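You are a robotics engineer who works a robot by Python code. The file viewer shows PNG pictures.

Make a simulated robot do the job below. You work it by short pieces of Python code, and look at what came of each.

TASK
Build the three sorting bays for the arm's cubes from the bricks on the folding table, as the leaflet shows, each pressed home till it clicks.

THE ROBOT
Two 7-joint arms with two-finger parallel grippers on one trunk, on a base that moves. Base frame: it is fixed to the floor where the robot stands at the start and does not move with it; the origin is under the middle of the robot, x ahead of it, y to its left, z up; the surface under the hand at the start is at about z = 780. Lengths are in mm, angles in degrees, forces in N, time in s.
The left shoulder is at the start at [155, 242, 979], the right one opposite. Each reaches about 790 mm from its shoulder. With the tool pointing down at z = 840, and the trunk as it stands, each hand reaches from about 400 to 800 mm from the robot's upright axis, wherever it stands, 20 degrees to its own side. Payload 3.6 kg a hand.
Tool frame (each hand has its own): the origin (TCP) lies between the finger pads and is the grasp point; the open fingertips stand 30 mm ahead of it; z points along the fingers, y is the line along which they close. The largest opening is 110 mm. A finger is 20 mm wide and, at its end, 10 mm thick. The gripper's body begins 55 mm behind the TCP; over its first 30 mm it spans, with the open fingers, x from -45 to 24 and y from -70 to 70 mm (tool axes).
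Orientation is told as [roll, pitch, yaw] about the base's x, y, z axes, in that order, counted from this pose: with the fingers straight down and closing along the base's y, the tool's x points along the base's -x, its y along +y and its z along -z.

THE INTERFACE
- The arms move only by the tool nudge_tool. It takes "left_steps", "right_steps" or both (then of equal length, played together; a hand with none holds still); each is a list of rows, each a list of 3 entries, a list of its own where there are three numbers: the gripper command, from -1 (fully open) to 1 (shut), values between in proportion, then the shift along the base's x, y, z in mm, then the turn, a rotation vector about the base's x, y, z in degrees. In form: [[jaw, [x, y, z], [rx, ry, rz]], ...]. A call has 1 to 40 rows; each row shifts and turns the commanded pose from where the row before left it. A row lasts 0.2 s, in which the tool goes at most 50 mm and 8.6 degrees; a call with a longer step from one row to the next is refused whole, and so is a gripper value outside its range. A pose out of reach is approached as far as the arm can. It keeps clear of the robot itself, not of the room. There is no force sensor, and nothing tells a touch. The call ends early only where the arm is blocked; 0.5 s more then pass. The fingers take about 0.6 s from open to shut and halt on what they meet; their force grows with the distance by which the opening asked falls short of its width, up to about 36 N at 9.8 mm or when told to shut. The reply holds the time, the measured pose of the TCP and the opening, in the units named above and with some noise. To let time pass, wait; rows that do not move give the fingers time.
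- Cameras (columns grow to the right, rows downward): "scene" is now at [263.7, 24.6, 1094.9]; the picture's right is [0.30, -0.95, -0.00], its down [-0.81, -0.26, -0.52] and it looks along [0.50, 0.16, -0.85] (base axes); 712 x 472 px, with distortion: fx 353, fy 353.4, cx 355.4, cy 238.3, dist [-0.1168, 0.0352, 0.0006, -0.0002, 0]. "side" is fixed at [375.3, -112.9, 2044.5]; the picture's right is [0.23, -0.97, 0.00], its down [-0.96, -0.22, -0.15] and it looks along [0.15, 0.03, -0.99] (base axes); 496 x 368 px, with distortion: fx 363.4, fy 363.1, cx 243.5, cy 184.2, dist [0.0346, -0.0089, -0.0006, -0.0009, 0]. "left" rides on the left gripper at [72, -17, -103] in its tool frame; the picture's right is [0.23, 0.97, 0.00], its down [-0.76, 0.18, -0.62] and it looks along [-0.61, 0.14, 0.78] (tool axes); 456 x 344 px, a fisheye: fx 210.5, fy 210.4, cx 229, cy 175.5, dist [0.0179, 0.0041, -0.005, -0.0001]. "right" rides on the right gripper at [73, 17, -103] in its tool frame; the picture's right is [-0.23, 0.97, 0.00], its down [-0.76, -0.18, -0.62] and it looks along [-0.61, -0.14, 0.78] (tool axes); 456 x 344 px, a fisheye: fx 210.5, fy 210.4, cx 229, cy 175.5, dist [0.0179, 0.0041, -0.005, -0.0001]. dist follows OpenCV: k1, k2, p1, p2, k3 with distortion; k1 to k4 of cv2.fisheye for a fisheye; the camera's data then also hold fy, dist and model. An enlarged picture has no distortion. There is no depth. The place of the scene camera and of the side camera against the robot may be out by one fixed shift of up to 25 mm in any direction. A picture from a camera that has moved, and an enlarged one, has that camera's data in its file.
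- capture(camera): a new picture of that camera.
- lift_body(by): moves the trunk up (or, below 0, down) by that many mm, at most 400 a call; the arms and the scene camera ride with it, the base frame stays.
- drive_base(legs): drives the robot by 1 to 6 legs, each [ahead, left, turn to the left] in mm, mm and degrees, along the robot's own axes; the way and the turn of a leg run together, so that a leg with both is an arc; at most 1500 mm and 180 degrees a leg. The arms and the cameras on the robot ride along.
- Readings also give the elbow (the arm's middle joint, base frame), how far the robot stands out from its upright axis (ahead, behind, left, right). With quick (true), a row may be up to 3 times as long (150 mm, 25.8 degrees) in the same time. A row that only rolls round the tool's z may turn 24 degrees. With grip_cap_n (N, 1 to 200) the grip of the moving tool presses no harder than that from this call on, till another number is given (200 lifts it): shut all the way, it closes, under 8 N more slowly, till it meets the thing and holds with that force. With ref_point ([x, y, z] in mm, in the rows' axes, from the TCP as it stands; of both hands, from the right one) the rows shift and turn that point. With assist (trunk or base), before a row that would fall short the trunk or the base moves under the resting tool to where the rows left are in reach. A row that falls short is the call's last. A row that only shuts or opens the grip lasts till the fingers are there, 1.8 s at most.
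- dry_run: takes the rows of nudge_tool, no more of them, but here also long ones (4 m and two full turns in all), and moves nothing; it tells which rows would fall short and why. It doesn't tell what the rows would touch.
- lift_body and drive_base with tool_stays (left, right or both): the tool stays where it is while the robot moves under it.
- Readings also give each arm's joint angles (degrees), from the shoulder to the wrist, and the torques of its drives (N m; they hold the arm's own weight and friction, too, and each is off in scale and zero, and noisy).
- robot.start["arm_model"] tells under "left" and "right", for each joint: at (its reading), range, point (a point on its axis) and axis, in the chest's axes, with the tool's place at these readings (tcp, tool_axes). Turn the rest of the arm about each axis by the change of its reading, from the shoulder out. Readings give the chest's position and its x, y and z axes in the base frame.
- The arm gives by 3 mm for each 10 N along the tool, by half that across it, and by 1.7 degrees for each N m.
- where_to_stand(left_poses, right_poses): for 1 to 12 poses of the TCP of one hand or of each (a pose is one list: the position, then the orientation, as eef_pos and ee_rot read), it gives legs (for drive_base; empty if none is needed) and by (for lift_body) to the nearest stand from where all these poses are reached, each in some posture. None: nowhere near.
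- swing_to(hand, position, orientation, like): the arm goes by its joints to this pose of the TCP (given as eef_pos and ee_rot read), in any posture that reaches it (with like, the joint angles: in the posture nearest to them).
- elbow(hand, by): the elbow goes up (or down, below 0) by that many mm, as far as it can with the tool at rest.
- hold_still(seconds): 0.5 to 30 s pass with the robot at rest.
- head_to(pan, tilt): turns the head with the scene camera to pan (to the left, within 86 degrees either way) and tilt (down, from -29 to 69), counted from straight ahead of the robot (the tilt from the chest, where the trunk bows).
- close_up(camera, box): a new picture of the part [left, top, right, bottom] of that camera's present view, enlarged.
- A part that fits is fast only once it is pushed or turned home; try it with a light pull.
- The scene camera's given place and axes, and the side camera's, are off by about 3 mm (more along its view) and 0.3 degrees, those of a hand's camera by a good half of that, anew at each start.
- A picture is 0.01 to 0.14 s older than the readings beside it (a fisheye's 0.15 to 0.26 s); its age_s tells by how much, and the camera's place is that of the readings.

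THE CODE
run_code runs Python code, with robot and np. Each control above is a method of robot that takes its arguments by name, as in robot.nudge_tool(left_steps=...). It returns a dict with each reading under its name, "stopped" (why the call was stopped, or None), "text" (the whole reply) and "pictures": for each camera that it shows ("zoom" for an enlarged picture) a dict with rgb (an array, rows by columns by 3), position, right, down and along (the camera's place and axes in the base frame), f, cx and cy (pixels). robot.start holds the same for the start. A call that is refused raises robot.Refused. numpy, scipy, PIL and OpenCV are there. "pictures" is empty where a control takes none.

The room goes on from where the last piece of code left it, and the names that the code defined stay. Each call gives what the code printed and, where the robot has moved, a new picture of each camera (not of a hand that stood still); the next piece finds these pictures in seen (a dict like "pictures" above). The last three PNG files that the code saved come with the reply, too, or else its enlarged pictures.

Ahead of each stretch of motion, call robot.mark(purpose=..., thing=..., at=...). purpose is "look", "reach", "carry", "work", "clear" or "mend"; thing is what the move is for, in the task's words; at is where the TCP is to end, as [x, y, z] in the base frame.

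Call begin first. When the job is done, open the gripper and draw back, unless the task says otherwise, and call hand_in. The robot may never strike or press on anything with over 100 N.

Request:
begin()

```text
The code runs in /workdir/runs/start0.
t: 0.0
left_eef_pos: [325.3, 127.1, 1094.0]
left_ee_rot: [0.1, 0.0, 0.0]
left_grip_width: 110.0
left_joint angles: [151.4, 32.6, -64.3, 116.1, -91.7, 142.3, -133.7]
left_joint torques: [9.13, -1.29, 3.55, -4.24, 0.01, 0.06, -0.03]
left_elbow: [362.5, 387.3, 1163.5]
right_eef_pos: [401.7, -95.2, 1043.9]
right_ee_rot: [0.0, 0.1, 0.0]
right_grip_width: 110.2
right_joint angles: [150.3, 30.0, -80.7, 112.2, -92.8, 126.7, -135.5]
right_joint torques: [11.38, -0.26, 3.95, -2.44, -0.06, -0.03, 0.09]
right_elbow: [376.3, -371.7, 1159.1]
trunk travel left (down, up): [-100.0, 663.0]
robot x, y, heading: [-0.4, -1.1, -0.0]
stands out: [462.0, 271.0, 459.0, 436.0]
chest position: [136.3, 0.9, 987.4]
chest axes: [[0.9254, 0.0, -0.379], [0.0, 1.0, 0.0], [0.379, 0.0, 0.9254]]
head pan, tilt: [17.6, 58.4]
at 0 s; pictures: scene, right, left, side
```

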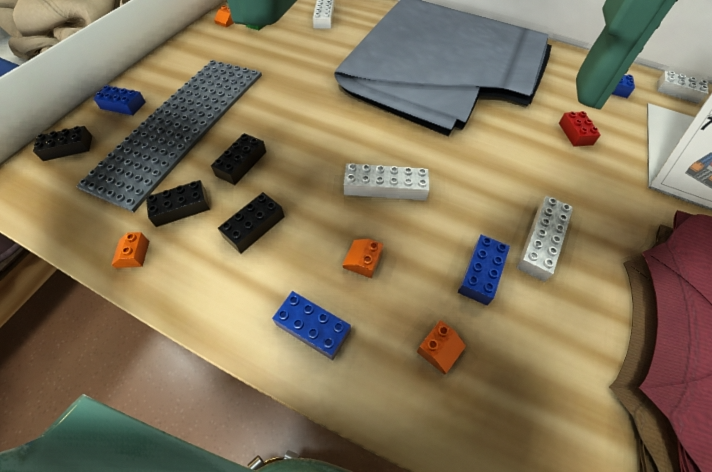

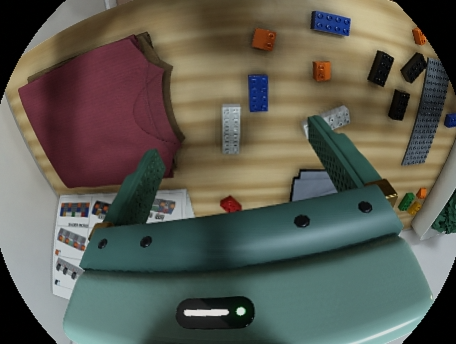

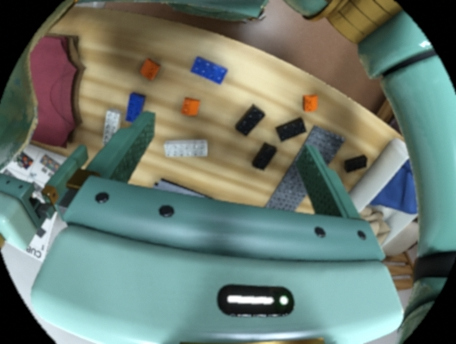

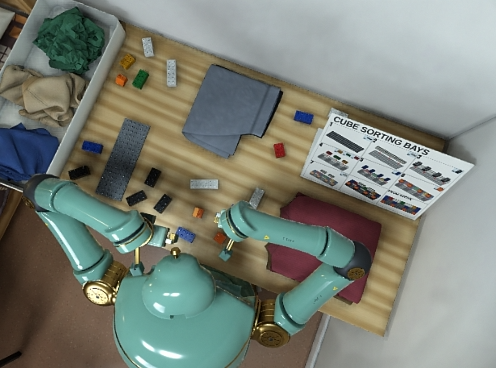

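```python
from PIL import Image
r=robot.close_up(camera="side", box=[295,100,480,230])
print(r['text'])
Image.fromarray(r['pictures']['zoom']['rgb']).save('z1.png')
print({k:v for k,v in r['pictures']['zoom'].items() if k!='rgb'}, r['pictures']['zoom']['rgb'].shape)
print(robot.start.keys())
print(robot.start['arm_model'])
```

```text
2.72 times; it has an f, cx and cy of its own
{'position': array([ 375.3, -112.9, 2044.5]), 'right': array([ 0.2271, -0.9739,  0.    ]), 'down': array([-0.9629, -0.2246, -0.1494]), 'along': array([ 0.1454,  0.0339, -0.9888]), 'f': 987.5, 'cx': -139.8, 'cy': 236.2, 'age_s': 0.121} (369, 496, 3)
dict_keys(['stopped', 'text', 't', 'left_eef_pos', 'left_ee_rot', 'left_grip_width', 'left_joint angles', 'left_joint torques', 'left_elbow', 'right_eef_pos', 'right_ee_rot', 'right_grip_width', 'right_joint angles', 'right_joint torques', 'right_elbow', 'trunk travel left (down, up)', 'robot x, y, heading', 'stands out', 'chest position', 'chest axes', 'head pan, tilt', 'pictures', 'arm_model'])
{'left': {'at': [151.36, 32.58, -64.29, 116.08, -91.68, 142.33, -133.71], 'range': [[-66.0, 170.0], [-23.0, 147.0], [-147.0, 147.0], [2.0, 144.0], [-164.0, 164.0], [-164.0, 164.0], [-172.0, 172.0]], 'point': [[19.2, 173.7, 0.1], [19.2, 241.7, 0.1], [57.0, 292.1, 69.3], [140.8, 387.6, 249.4], [120.8, 307.3, 299.3], [59.9, 127.4, 347.1], [80.8, 127.4, 296.2]], 'axis': [[0.0, -1.0, 0.0], [-0.878, 0.0, 0.4788], [-0.4034, -0.5385, -0.7398], [0.9029, -0.3655, -0.2263], [0.3108, 0.9187, -0.2439], [0.3896, 0.5985, 0.7], [-0.3791, 0.0001, 0.9254]], 'slides': [False, False, False, False, False, False, False], 'tcp': [131.9, 127.3, 171.3], 'tool_axes': [[-0.9254, -0.0001, -0.3791], [0.0, 1.0, -0.0001], [0.3791, -0.0001, -0.9254]]}, 'right': {'at': [150.28, 30.0, -80.68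, 112.23, -92.75, 126.68, -135.45], 'range': [[-66.0, 170.0], [-23.0, 147.0], [-147.0, 147.0], [2.0, 144.0], [-164.0, 164.0], [-164.0, 164.0], [-172.0, 172.0]], 'point': [[19.2, -173.7, 0.1], [19.2, -241.7, 0.1], [59.4, -288.5, 70.5], [156.1, -372.8, 249.6], [162.7, -286.6, 292.8], [149.7, -94.6, 329.3], [170.5, -94.6, 278.4]], 'axis': [[0.0, -1.0, 0.0], [0.8688, 0.0, -0.4952], [0.4288, -0.5001, 0.7523], [-0.8974, -0.1403, 0.4183], [-0.0663, 0.9802, 0.1865], [-0.3731, 0.6169, -0.693], [0.3785, -0.0001, -0.9256]], 'slides': [False, False, False, False, False, False, False], 'tcp': [221.6, -94.6, 153.4], 'tool_axes': [[-0.9256, -0.0003, -0.3785], [-0.0003, 1.0, -0.0002], [0.3785, -0.0001, -0.9256]]}}
at 0 s; pictures: z1.png
```

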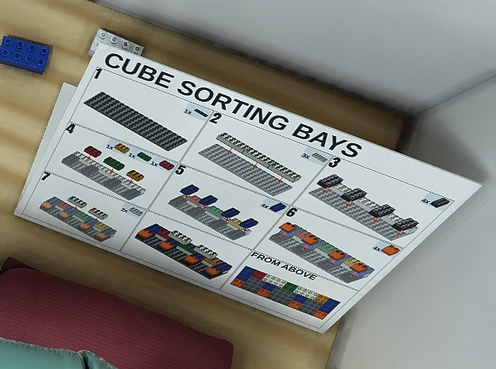

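```python
def zoom(cam, box, name=None, up=2):
    r=robot.close_up(camera=cam, box=box)
    p=r['pictures']['zoom']
    if name:
        im=Image.fromarray(p['rgb'])
        im=im.resize((im.width*up,im.height*up),Image.LANCZOS)
        im.save(name)
    return p
zoom('side',[305,115,385,175],'a.png')
zoom('side',[365,130,445,190],'b.png')
zoom('side',[355,165,435,225],'c.png')
```

```text
at 0 s; pictures: a.png, b.png, c.png
```

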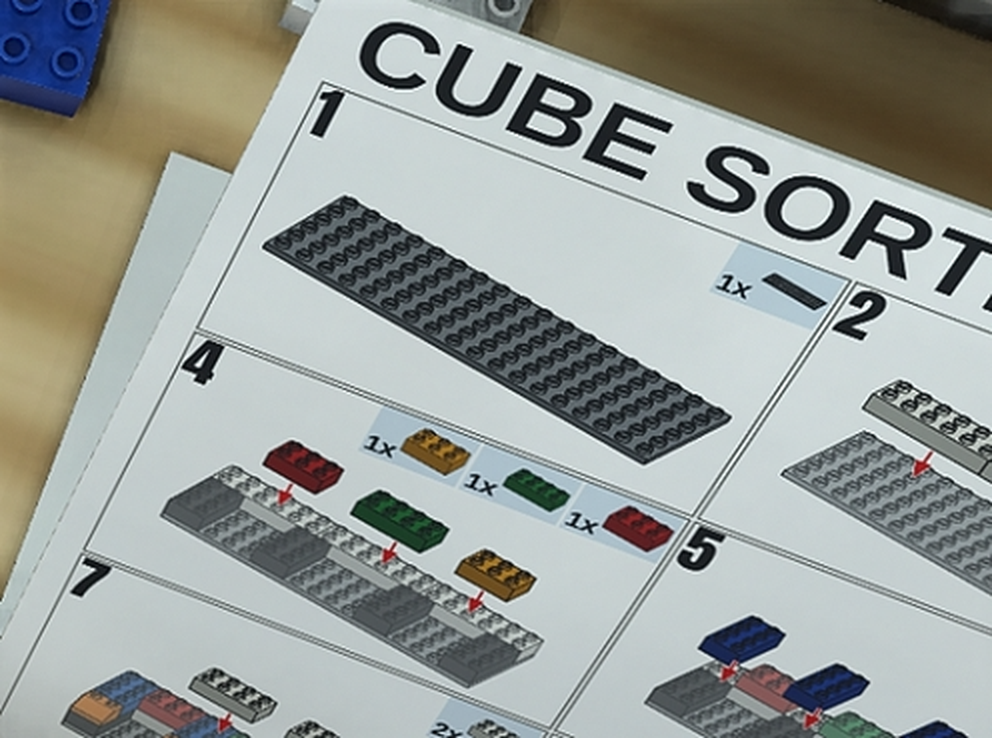

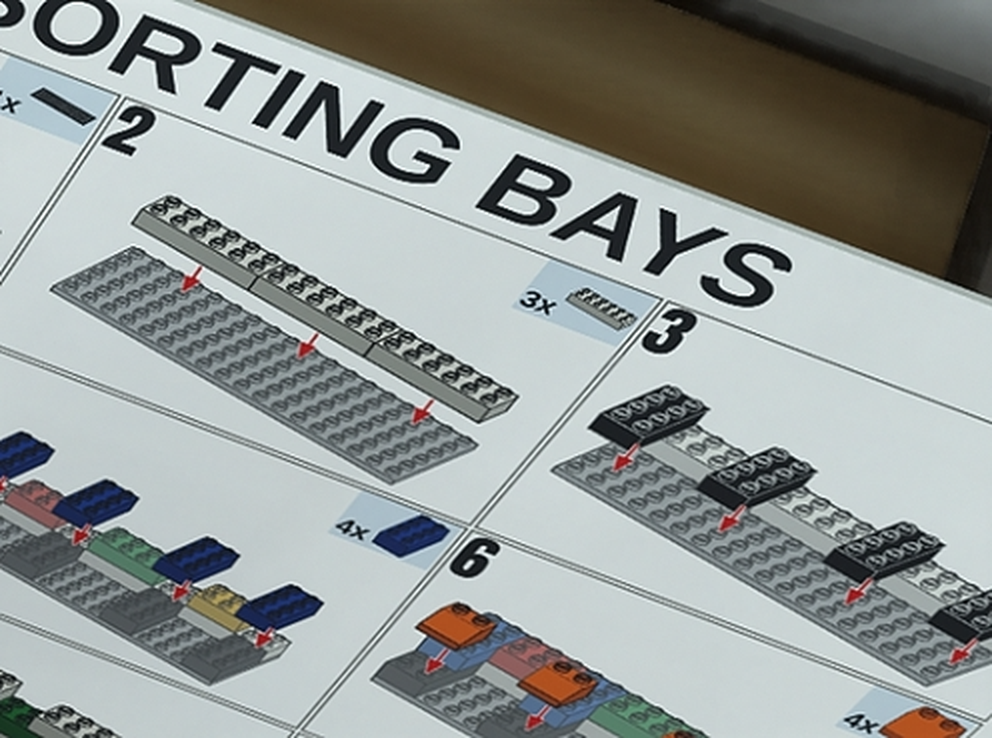

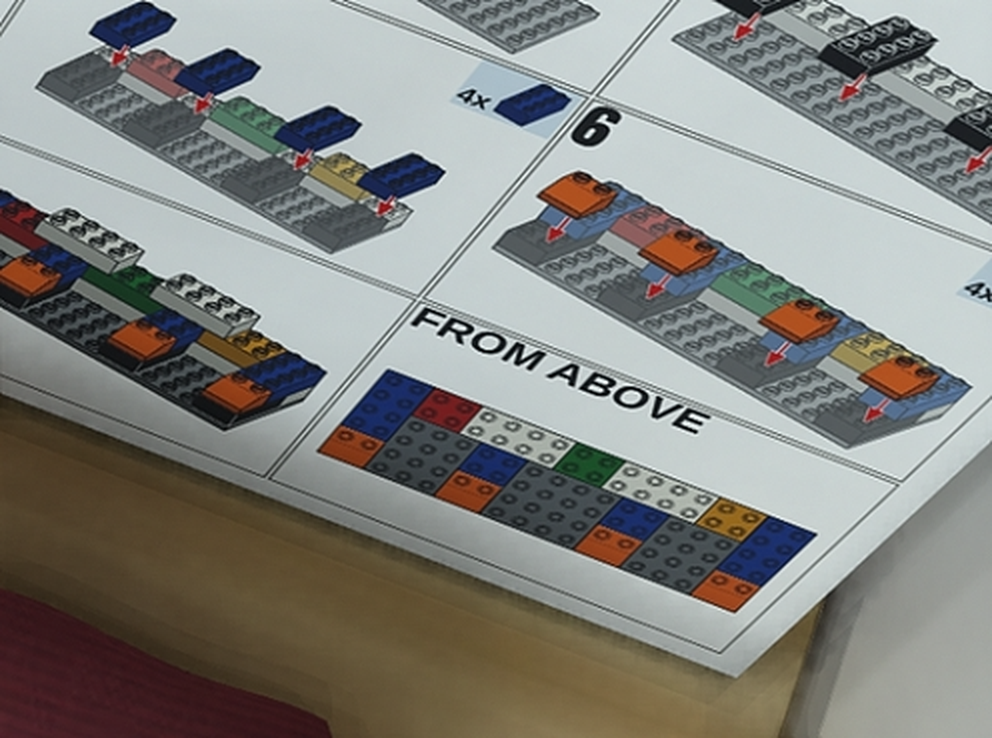

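```python
import cv2
zoom('side',[298,150,378,210],'a.png')
p=zoom('side',[360,175,440,235])
im=p['rgb']
p=zoom('side',[355,165,435,225])
im=p['rgb']
src=np.float32([[388,369],[816,530],[737,612],[317,450]])/2
W,H=18*60,6*60
M=cv2.getPerspectiveTransform(src,np.float32([[60,60],[60+W,60],[60+W,60+H],[60,60+H]]))
Image.fromarray(cv2.warpPerspective(im,M,(W+120,H+120),flags=cv2.INTER_CUBIC)).save('b.png')
zoom('side',[400,140,480,200],'c.png')
```

```text
at 0 s; pictures: a.png, b.png, c.png
```

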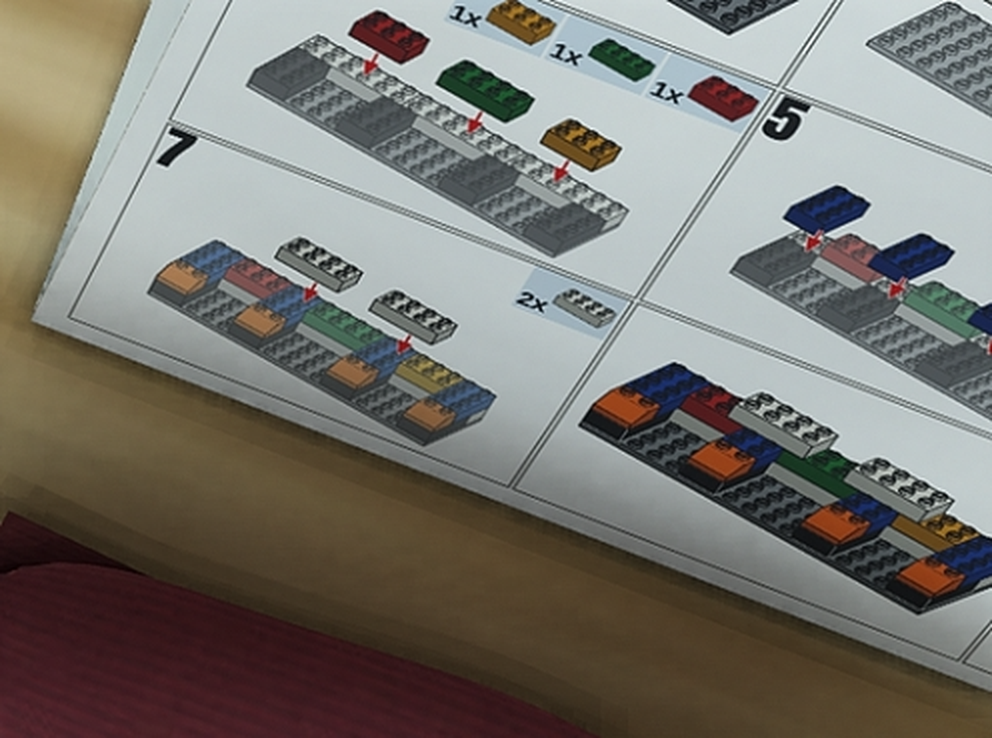

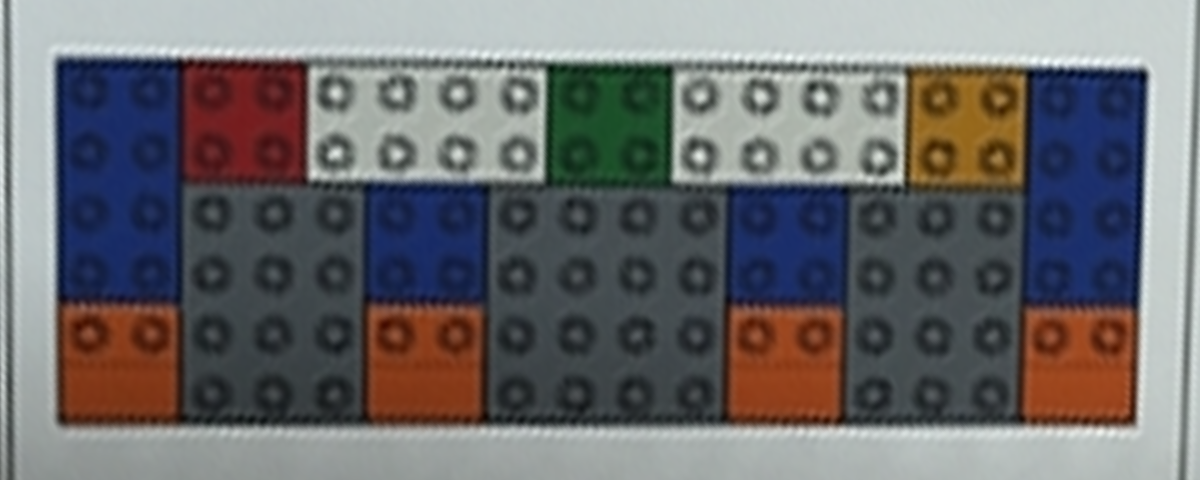

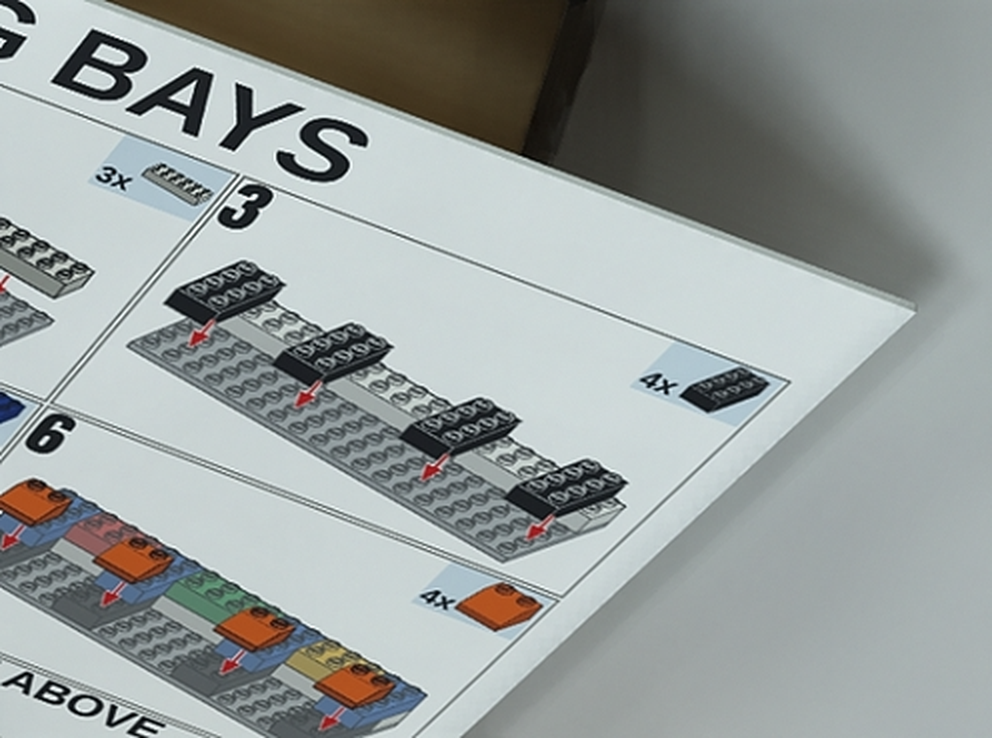

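```python
zoom('side',[90,20,210,110],'a.png')
zoom('side',[55,110,215,230],'b.png')
zoom('side',[170,90,370,260],'c.png')
```

```text
at 0 s; pictures: a.png, b.png, c.png
```

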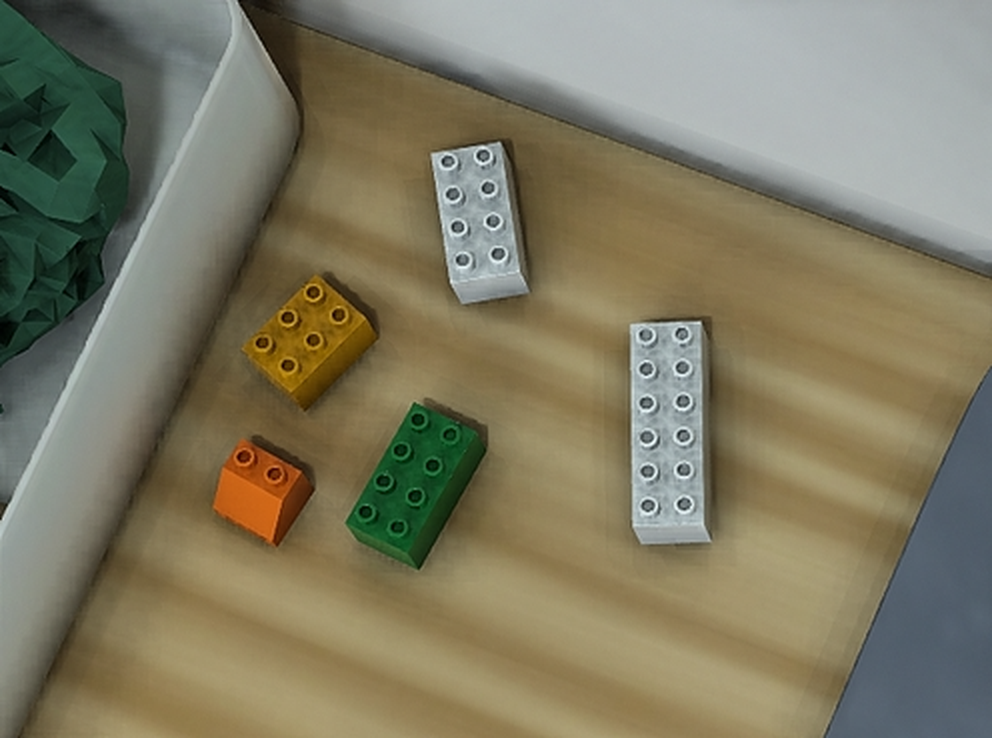

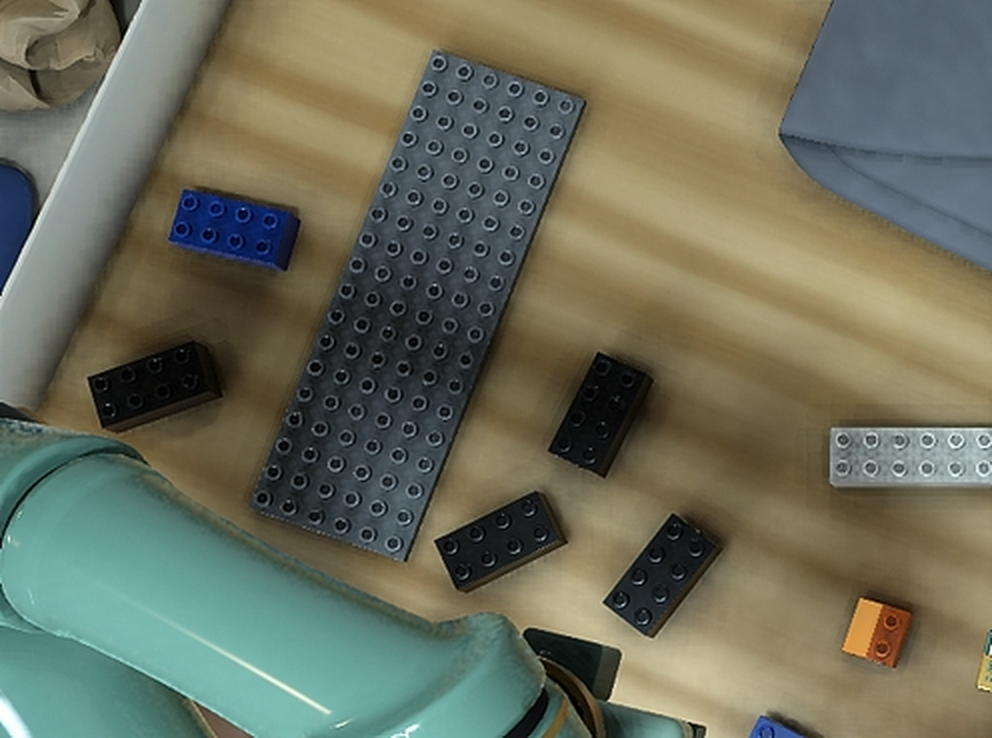

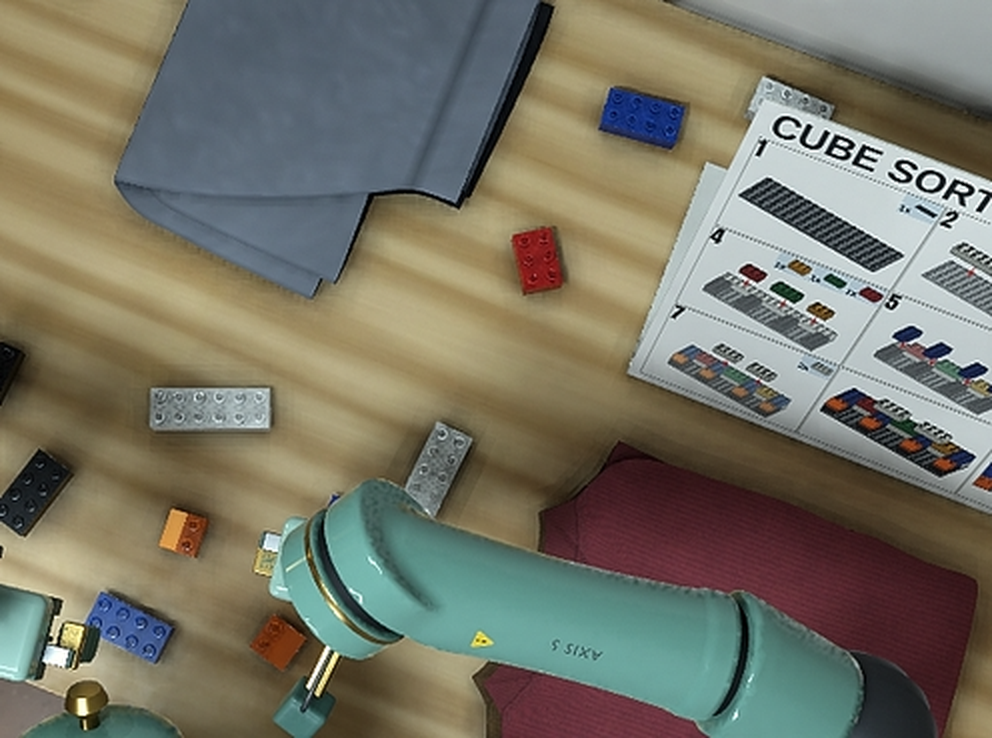

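```python
import pickle
P={}
P['s_plate']=zoom('scene',[60,40,300,230],'a.png')
P['s_mid']=zoom('scene',[260,140,600,390],'b.png')
P['r_mid']=zoom('right',[205,5,375,160],'c.png')
for k,p in P.items(): print(k,{k:v for k,v in p.items() if k!='rgb'}, p['rgb'].shape)
for k,p in robot.start['pictures'].items(): print(k,{k:v for k,v in p.items() if k!='rgb'}, p['rgb'].shape)
```

```text
s_plate {'position': array([ 263.7,   24.6, 1094.9]), 'right': array([ 3.022e-01, -9.533e-01, -2.000e-04]), 'down': array([-0.8119, -0.2572, -0.5241]), 'along': array([ 0.4996,  0.1585, -0.8516]), 'f': 798.5, 'cx': 786.1, 'cy': 493.4, 'age_s': 0.117} (475, 712, 3)
s_mid {'position': array([ 263.7,   24.6, 1094.9]), 'right': array([ 3.022e-01, -9.533e-01, -2.000e-04]), 'down': array([-0.8119, -0.2572, -0.5241]), 'along': array([ 0.4996,  0.1585, -0.8516]), 'f': 627.2, 'cx': 209.8, 'cy': 185.8, 'age_s': 0.117} (475, 712, 3)
r_mid {'position': array([ 326. ,  -78.4, 1147.6]), 'right': array([2.268e-01, 9.739e-01, 6.000e-04]), 'down': array([ 0.7625, -0.178 ,  0.622 ]), 'along': array([ 0.6059, -0.1406, -0.7831]), 'f': 358.1, 'cx': 52.0, 'cy': 477.1, 'age_s': 0.193} (456, 456, 3)
scene {'position': array([ 263.7,   24.6, 1094.9]), 'right': array([ 3.022e-01, -9.533e-01, -2.000e-04]), 'down': array([-0.8119, -0.2572, -0.5241]), 'along': array([ 0.4996,  0.1585, -0.8516]), 'f': 353.0, 'cx': 355.4, 'cy': 238.3, 'fy': 353.4, 'dist': array([-0.1168,  0.0352,  0.0006, -0.0002,  0.    ]), 'model': 'radial', 'age_s': 0.117} (472, 712, 3)
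right {'position': array([ 326. ,  -78.4, 1147.6]), 'right': array([2.268e-01, 9.739e-01, 6.000e-04]), 'down': array([ 0.7625, -0.178 ,  0.622 ]), 'along': array([ 0.6059, -0.1406, -0.7831]), 'f': 210.5, 'cx': 229.0, 'cy': 175.5, 'fy': 210.4, 'dist': array([ 0.0179,  0.0041, -0.005 , -0.0001]), 'model': 'fisheye', 'age_s': 0.193} (344, 456, 3)
left {'position': array([ 253.6,  110.3, 1198.4]), 'right': array([-2.283e-01,  9.736e-01,  2.000e-04]), 'down': array([0.7625, 0.1787, 0.6218]), 'along': array([ 0.6053,  0.1421, -0.7832]), 'f': 210.5, 'cx': 229.0, 'cy': 175.5, 'fy': 210.4, 'dist': array([ 0.0179,  0.0041, -0.005 , -0.0001]), 'model': 'fisheye', 'age_s': 0.197} (344, 456, 3)
side {'position': array([ 375.3, -112.9, 2044.5]), 'right': array([ 0.2271, -0.9739,  0.    ]), 'down': array([-0.9629, -0.2246, -0.1494]), 'along': array([ 0.1454,  0.0339, -0.9888]), 'f': 363.4, 'cx': 243.5, 'cy': 184.2, 'fy': 363.1, 'dist': array([ 0.0346, -0.0089, -0.0006, -0.0009,  0.    ]), 'model': 'radial', 'age_s': 0.121} (368, 496, 3)
at 0 s; pictures: a.png, b.png, c.png
```

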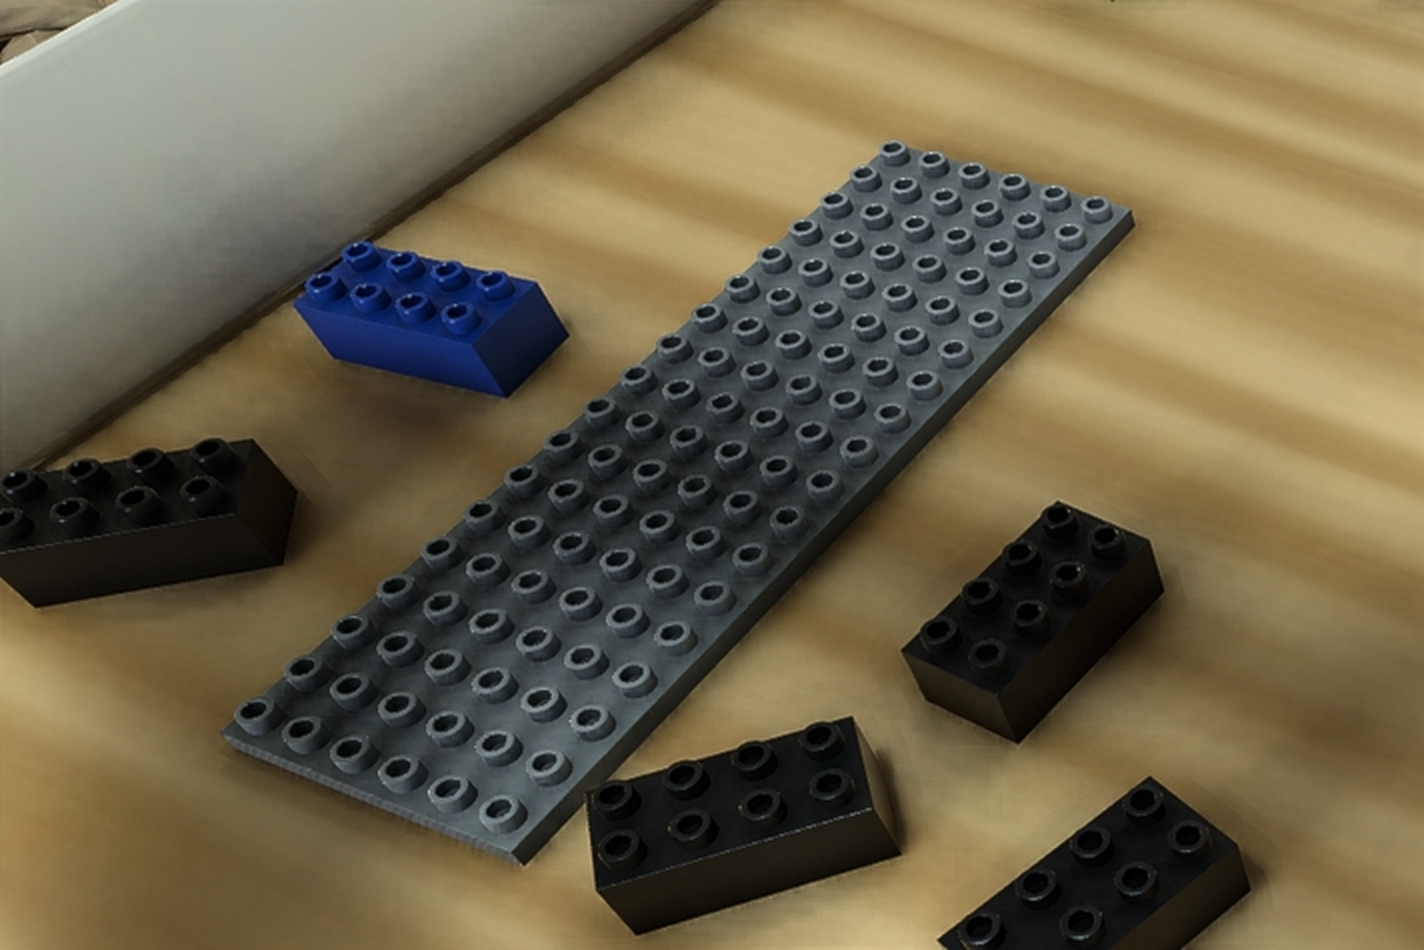

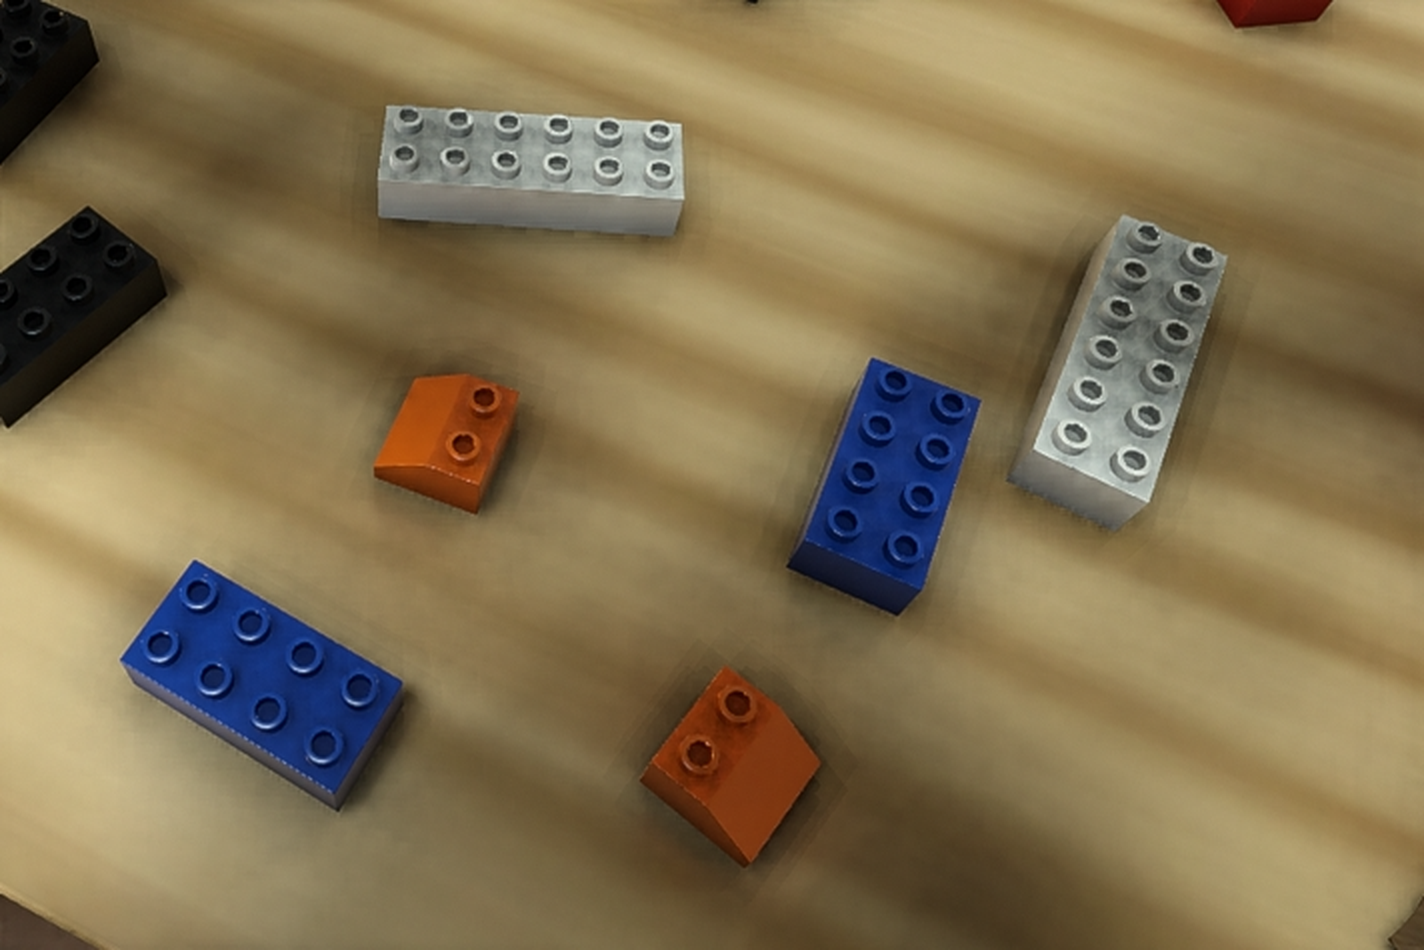

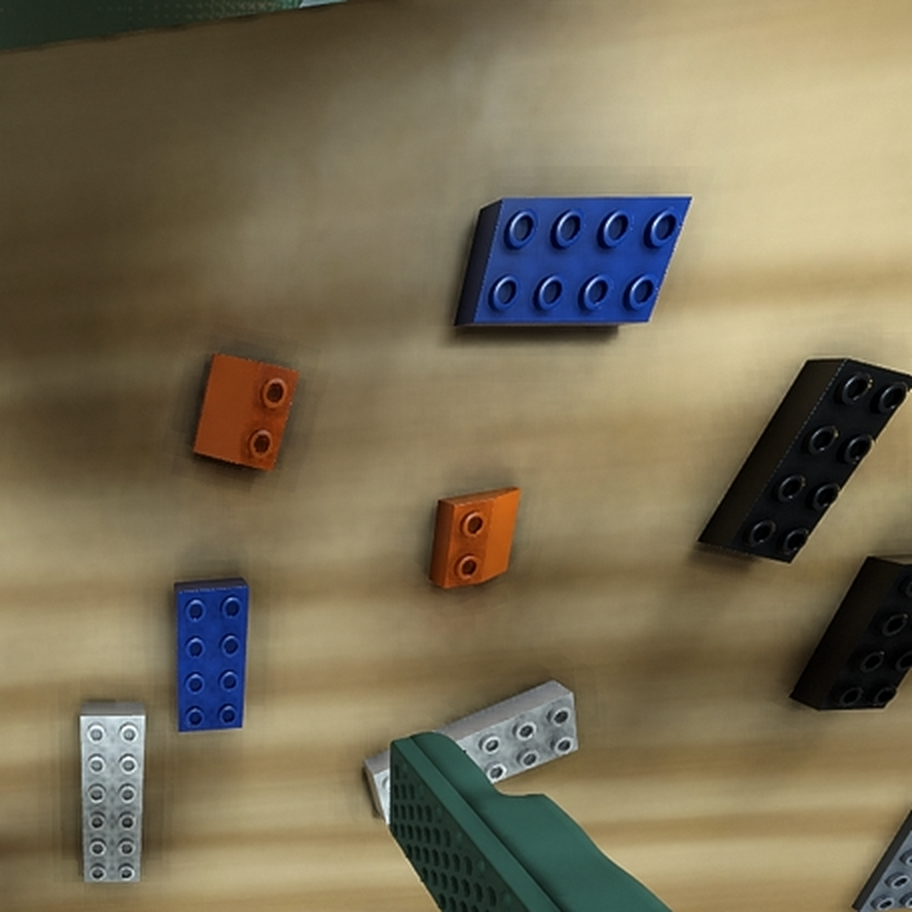

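```python
from scipy.spatial.transform import Rotation as Rot
from scipy.optimize import least_squares, minimize
from scipy import ndimage as ndi
def camR(p): 
    R=np.array([p['right'],p['down'],p['along']],float)
    u,s,vt=np.linalg.svd(R); return u@vt
def proj(p,X):
    X=np.asarray(X,float); c=(X-p['position'])@camR(p).T
    return np.stack([p['f']*c[...,0]/c[...,2]+p['cx'],p['f']*c[...,1]/c[...,2]+p['cy']],-1)
def ray(p,uv):
    uv=np.asarray(uv,float)
    d=np.stack([(uv[...,0]-p['cx'])/p['f'],(uv[...,1]-p['cy'])/p['f'],np.ones(uv.shape[:-1])],-1)@camR(p)
    return d/np.linalg.norm(d,axis=-1,keepdims=True)
def onz(p,uv,z):
    d=ray(p,uv); t=(z-p['position'][2])/d[...,2]
    return p['position']+d*t[...,None]
def tri(obs):
    A=np.zeros((3,3));b=np.zeros(3)
    for p,uv in obs:
        d=ray(p,uv); M=np.eye(3)-np.outer(d,d); A+=M; b+=M@p['position']
    X=np.linalg.solve(A,b)
    return X,[np.linalg.norm(np.cross(X-p['position'],ray(p,uv))) for p,uv in obs]
h=lambda u:(np.array(u,float)+0.5)/2-0.5
pairs=[((324,746),(521,229)),((161,645),(662,227)),((360,689),(504,292)),((198,592),(640,291)),((737,704),(260,443)),((700,754),(274,392)),((1131,461),(97,733)),((1072,436),(129,733)),((1201,257),(99,872)),((1146,234),(127,872))]
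for a,b in pairs:
    print(np.round(tri([(P['s_mid'],h(a)),(P['r_mid'],h(b))])[0],1), np.round(onz(P['s_mid'],h(a),803.7),1), np.round(onz(P['r_mid'],h(b),803.7),1))
P['l_mid']=zoom('left',[125,40,325,180],'a.png')
P['l_plate']=zoom('left',[255,100,385,220],'b.png')
P['r_plate']=zoom('right',[355,20,456,175],'c.png')
```

```text
[321.6  61.9 829.5] [331.4  69.3 803.7] [317.5  69.1 803.7]
[330.5 101.7 835.3] [342.3 114.9 803.7] [327.9 115.7 803.7]
[335.7  58.8 828.3] [346.6  65.8 803.7] [332.8  65.3 803.7]
[344.7  99.5 833.3] [357.5 111.7 803.7] [343.4 112.  803.7]
[360.1 -21.2 817.5] [369.9 -19.6 803.7] [356.9 -22.9 803.7]
[346.1 -15.2 819.6] [355.8 -13.6 803.7] [342.4 -16.3 803.7]
[ 459.3 -108.8  804.8] [ 464.6 -106.4  803.7] [ 455.5 -112.1  803.7]
[462.6 -93.7 804.8] [467.7 -91.4 803.7] [459.1 -96.8 803.7]
[ 538.7 -127.8  800.9] [ 539.9 -124.4  803.7] [ 533.6 -129.7  803.7]
[ 542.  -112.2  801.5] [ 543.8 -109.2  803.7] [ 537.2 -114.4  803.7]
at 0 s; pictures: a.png, b.png, c.png
```

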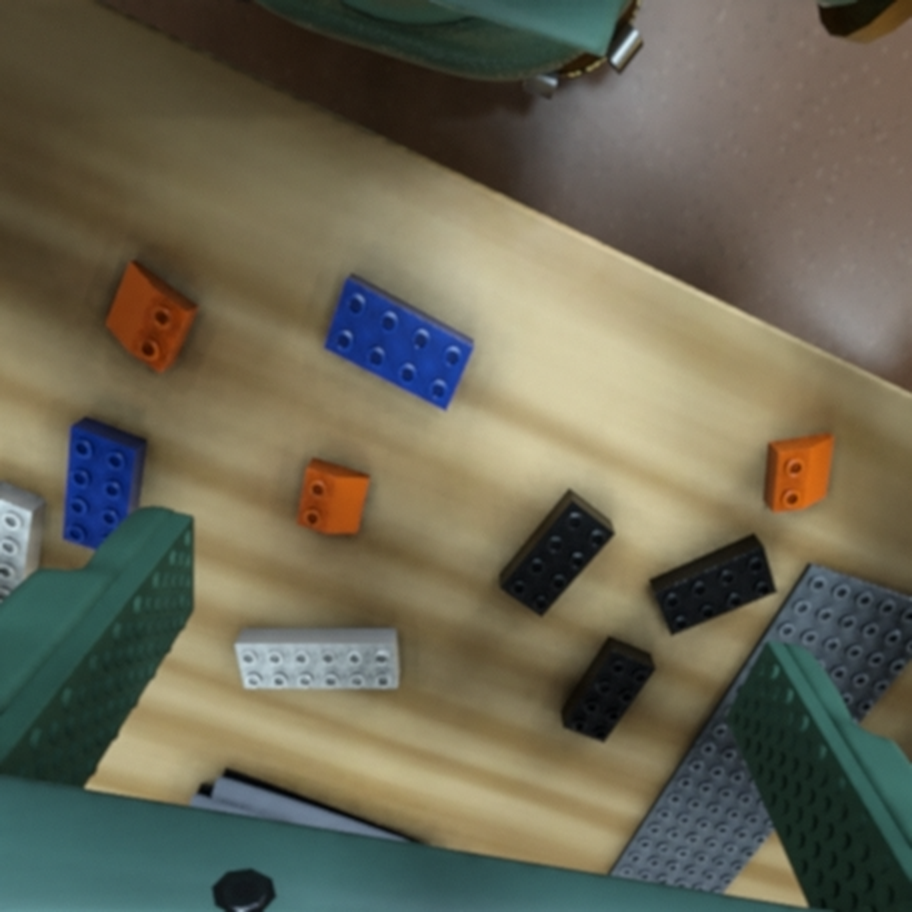

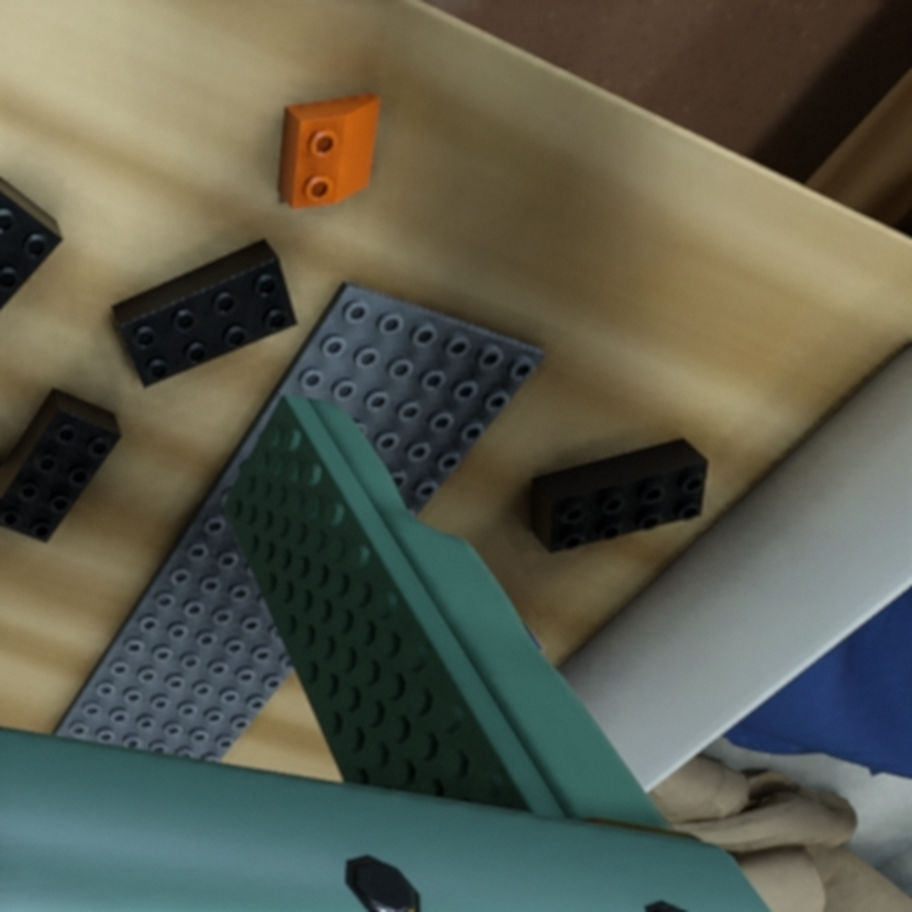

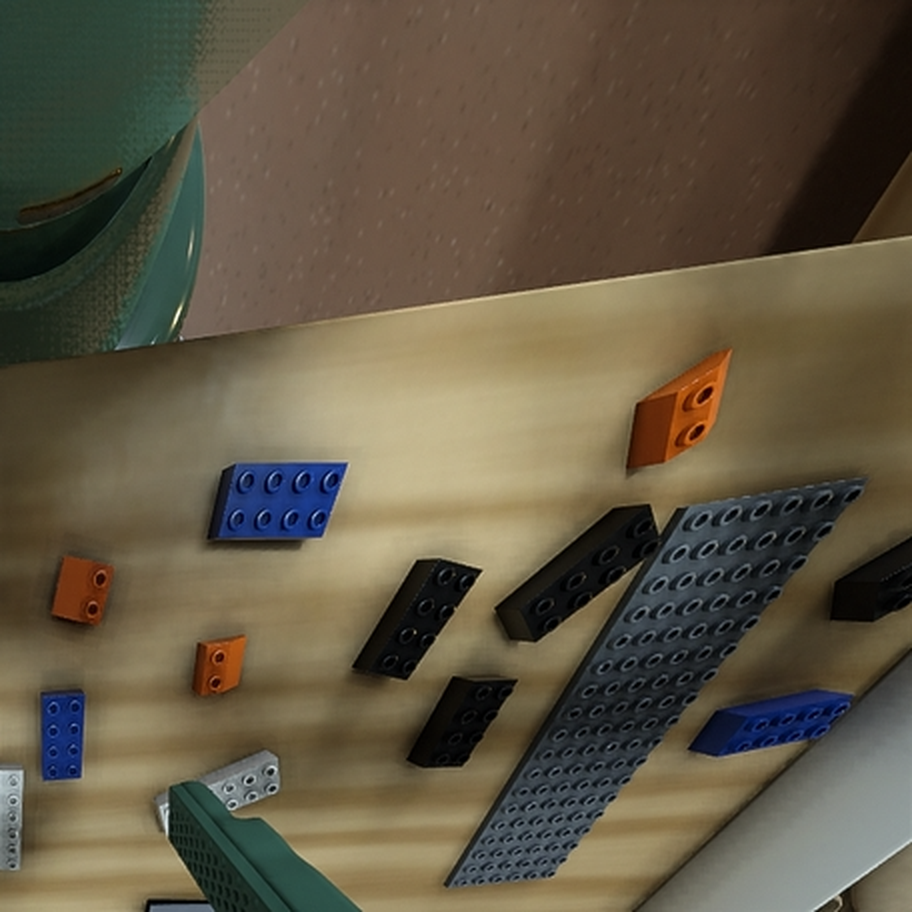

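```python
def ortho(p,z,x0,x1,y0,y1,res=2.0):
    # image: up=+x, left=+y
    xs=x1-np.arange(int((x1-x0)*res))/res; ys=y1-np.arange(int((y1-y0)*res))/res
    X,Y=np.meshgrid(xs,ys,indexing='ij')
    uv=proj(p,np.stack([X,Y,np.full_like(X,z)],-1)).astype(np.float32)
    return cv2.remap(p['rgb'],uv[...,0],uv[...,1],cv2.INTER_CUBIC,borderValue=0)
def grid(im,x0,x1,y0,y1,res,step=50):
    im=im.copy()
    for x in range(int(np.ceil(x0/step))*step,int(x1),step):
        r=int((x1-x)*res); cv2.line(im,(0,r),(12,r),(255,255,0),1); cv2.putText(im,str(x),(14,r+4),0,0.4,(255,255,0),1)
        for y in range(int(np.ceil(y0/step))*step,int(y1),step):
            c=int((y1-y)*res); cv2.drawMarker(im,(c,r),(0,255,255),cv2.MARKER_CROSS,5)
    for y in range(int(np.ceil(y0/step))*step,int(y1),step):
        c=int((y1-y)*res); cv2.line(im,(c,0),(c,12),(255,255,0),1); cv2.putText(im,str(y),(c-12,24),0,0.4,(255,255,0),1)
    return im
SIDE=[]
for (l,t) in [(l,t) for l in range(50,370,70) for t in range(20,260,52)]:
    SIDE.append(zoom('side',[l,t,l+82,t+61]))
B=(230,1000,-450,650); res=1.4
acc=None
for p in SIDE:
    o=ortho(p,803.7,*B,res); m=ortho({**p,'rgb':np.pad(np.full((p['rgb'].shape[0]-8,p['rgb'].shape[1]-8,3),255,np.uint8),((4,4),(4,4),(0,0)))},803.7,*B,res)>250
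    acc=o*m if acc is None else np.where(m,o,acc)
Image.fromarray(grid(acc,*B,res)).save('a.png')
```

```text
at 0 s; pictures: a.png
```

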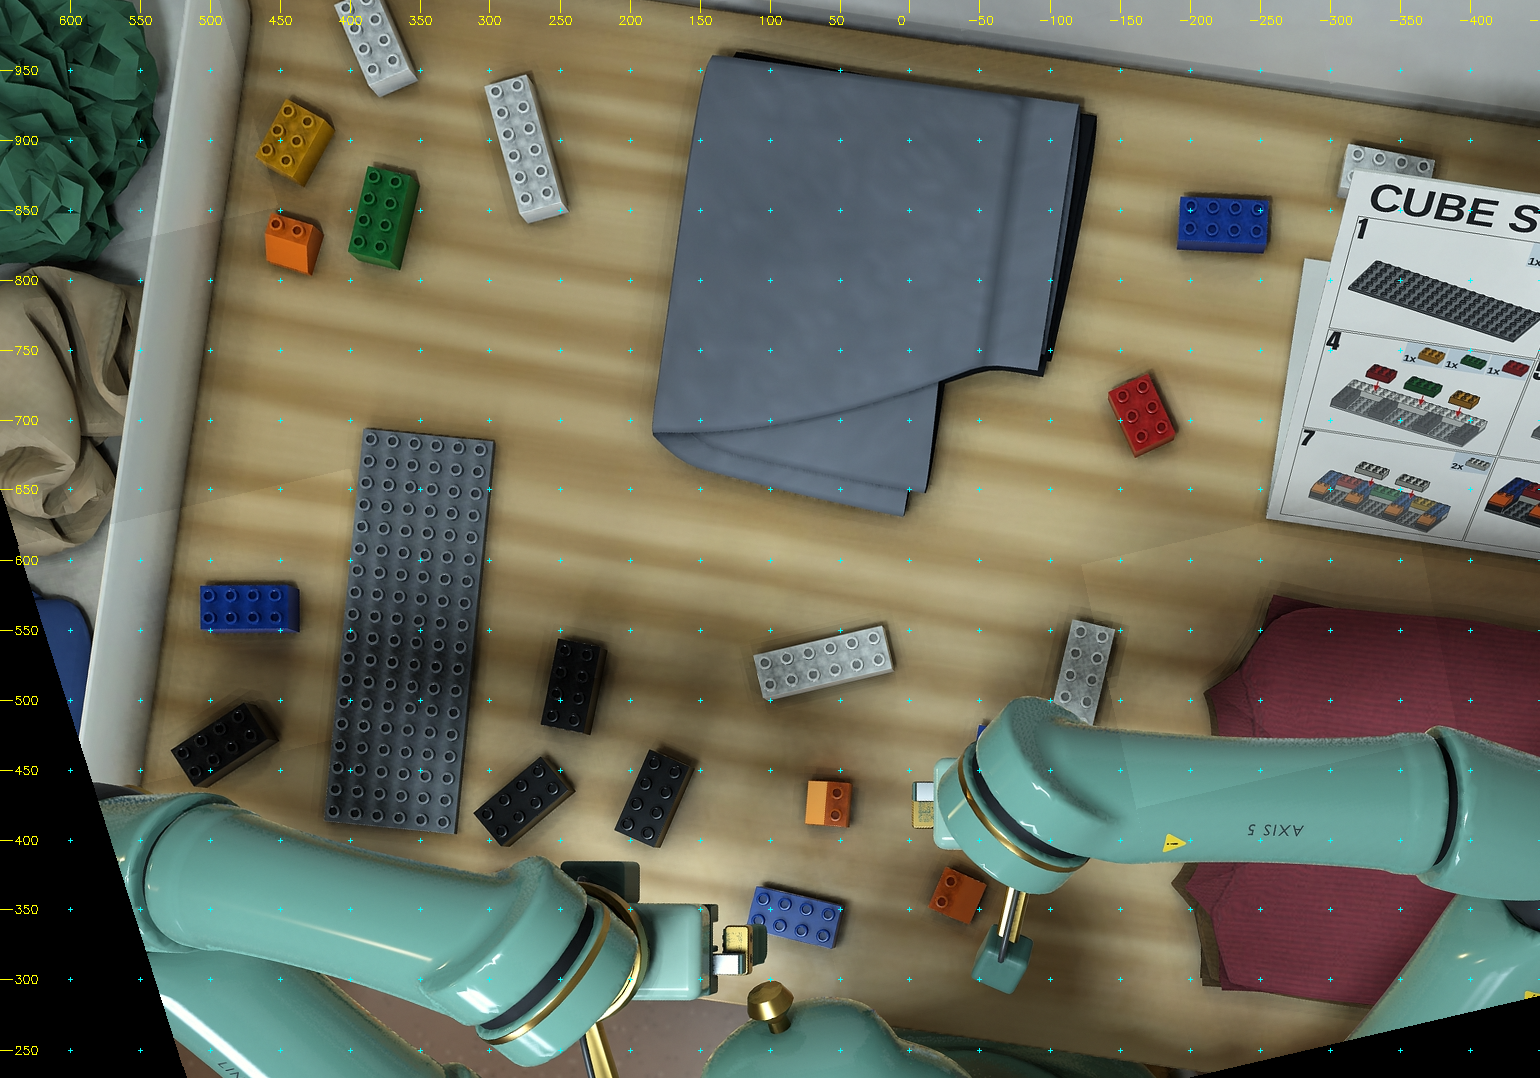

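```python
p=zoom('scene',[265,280,365,365])
o=ortho(p,803.7,310,380,50,130,10)
p2=zoom('scene',[70,140,170,215])
o2=ortho(p2,789,400,470,320,400,10)
Image.fromarray(np.hstack([o,o2])).save('a.png')
```

```text
at 0 s; pictures: a.png
```

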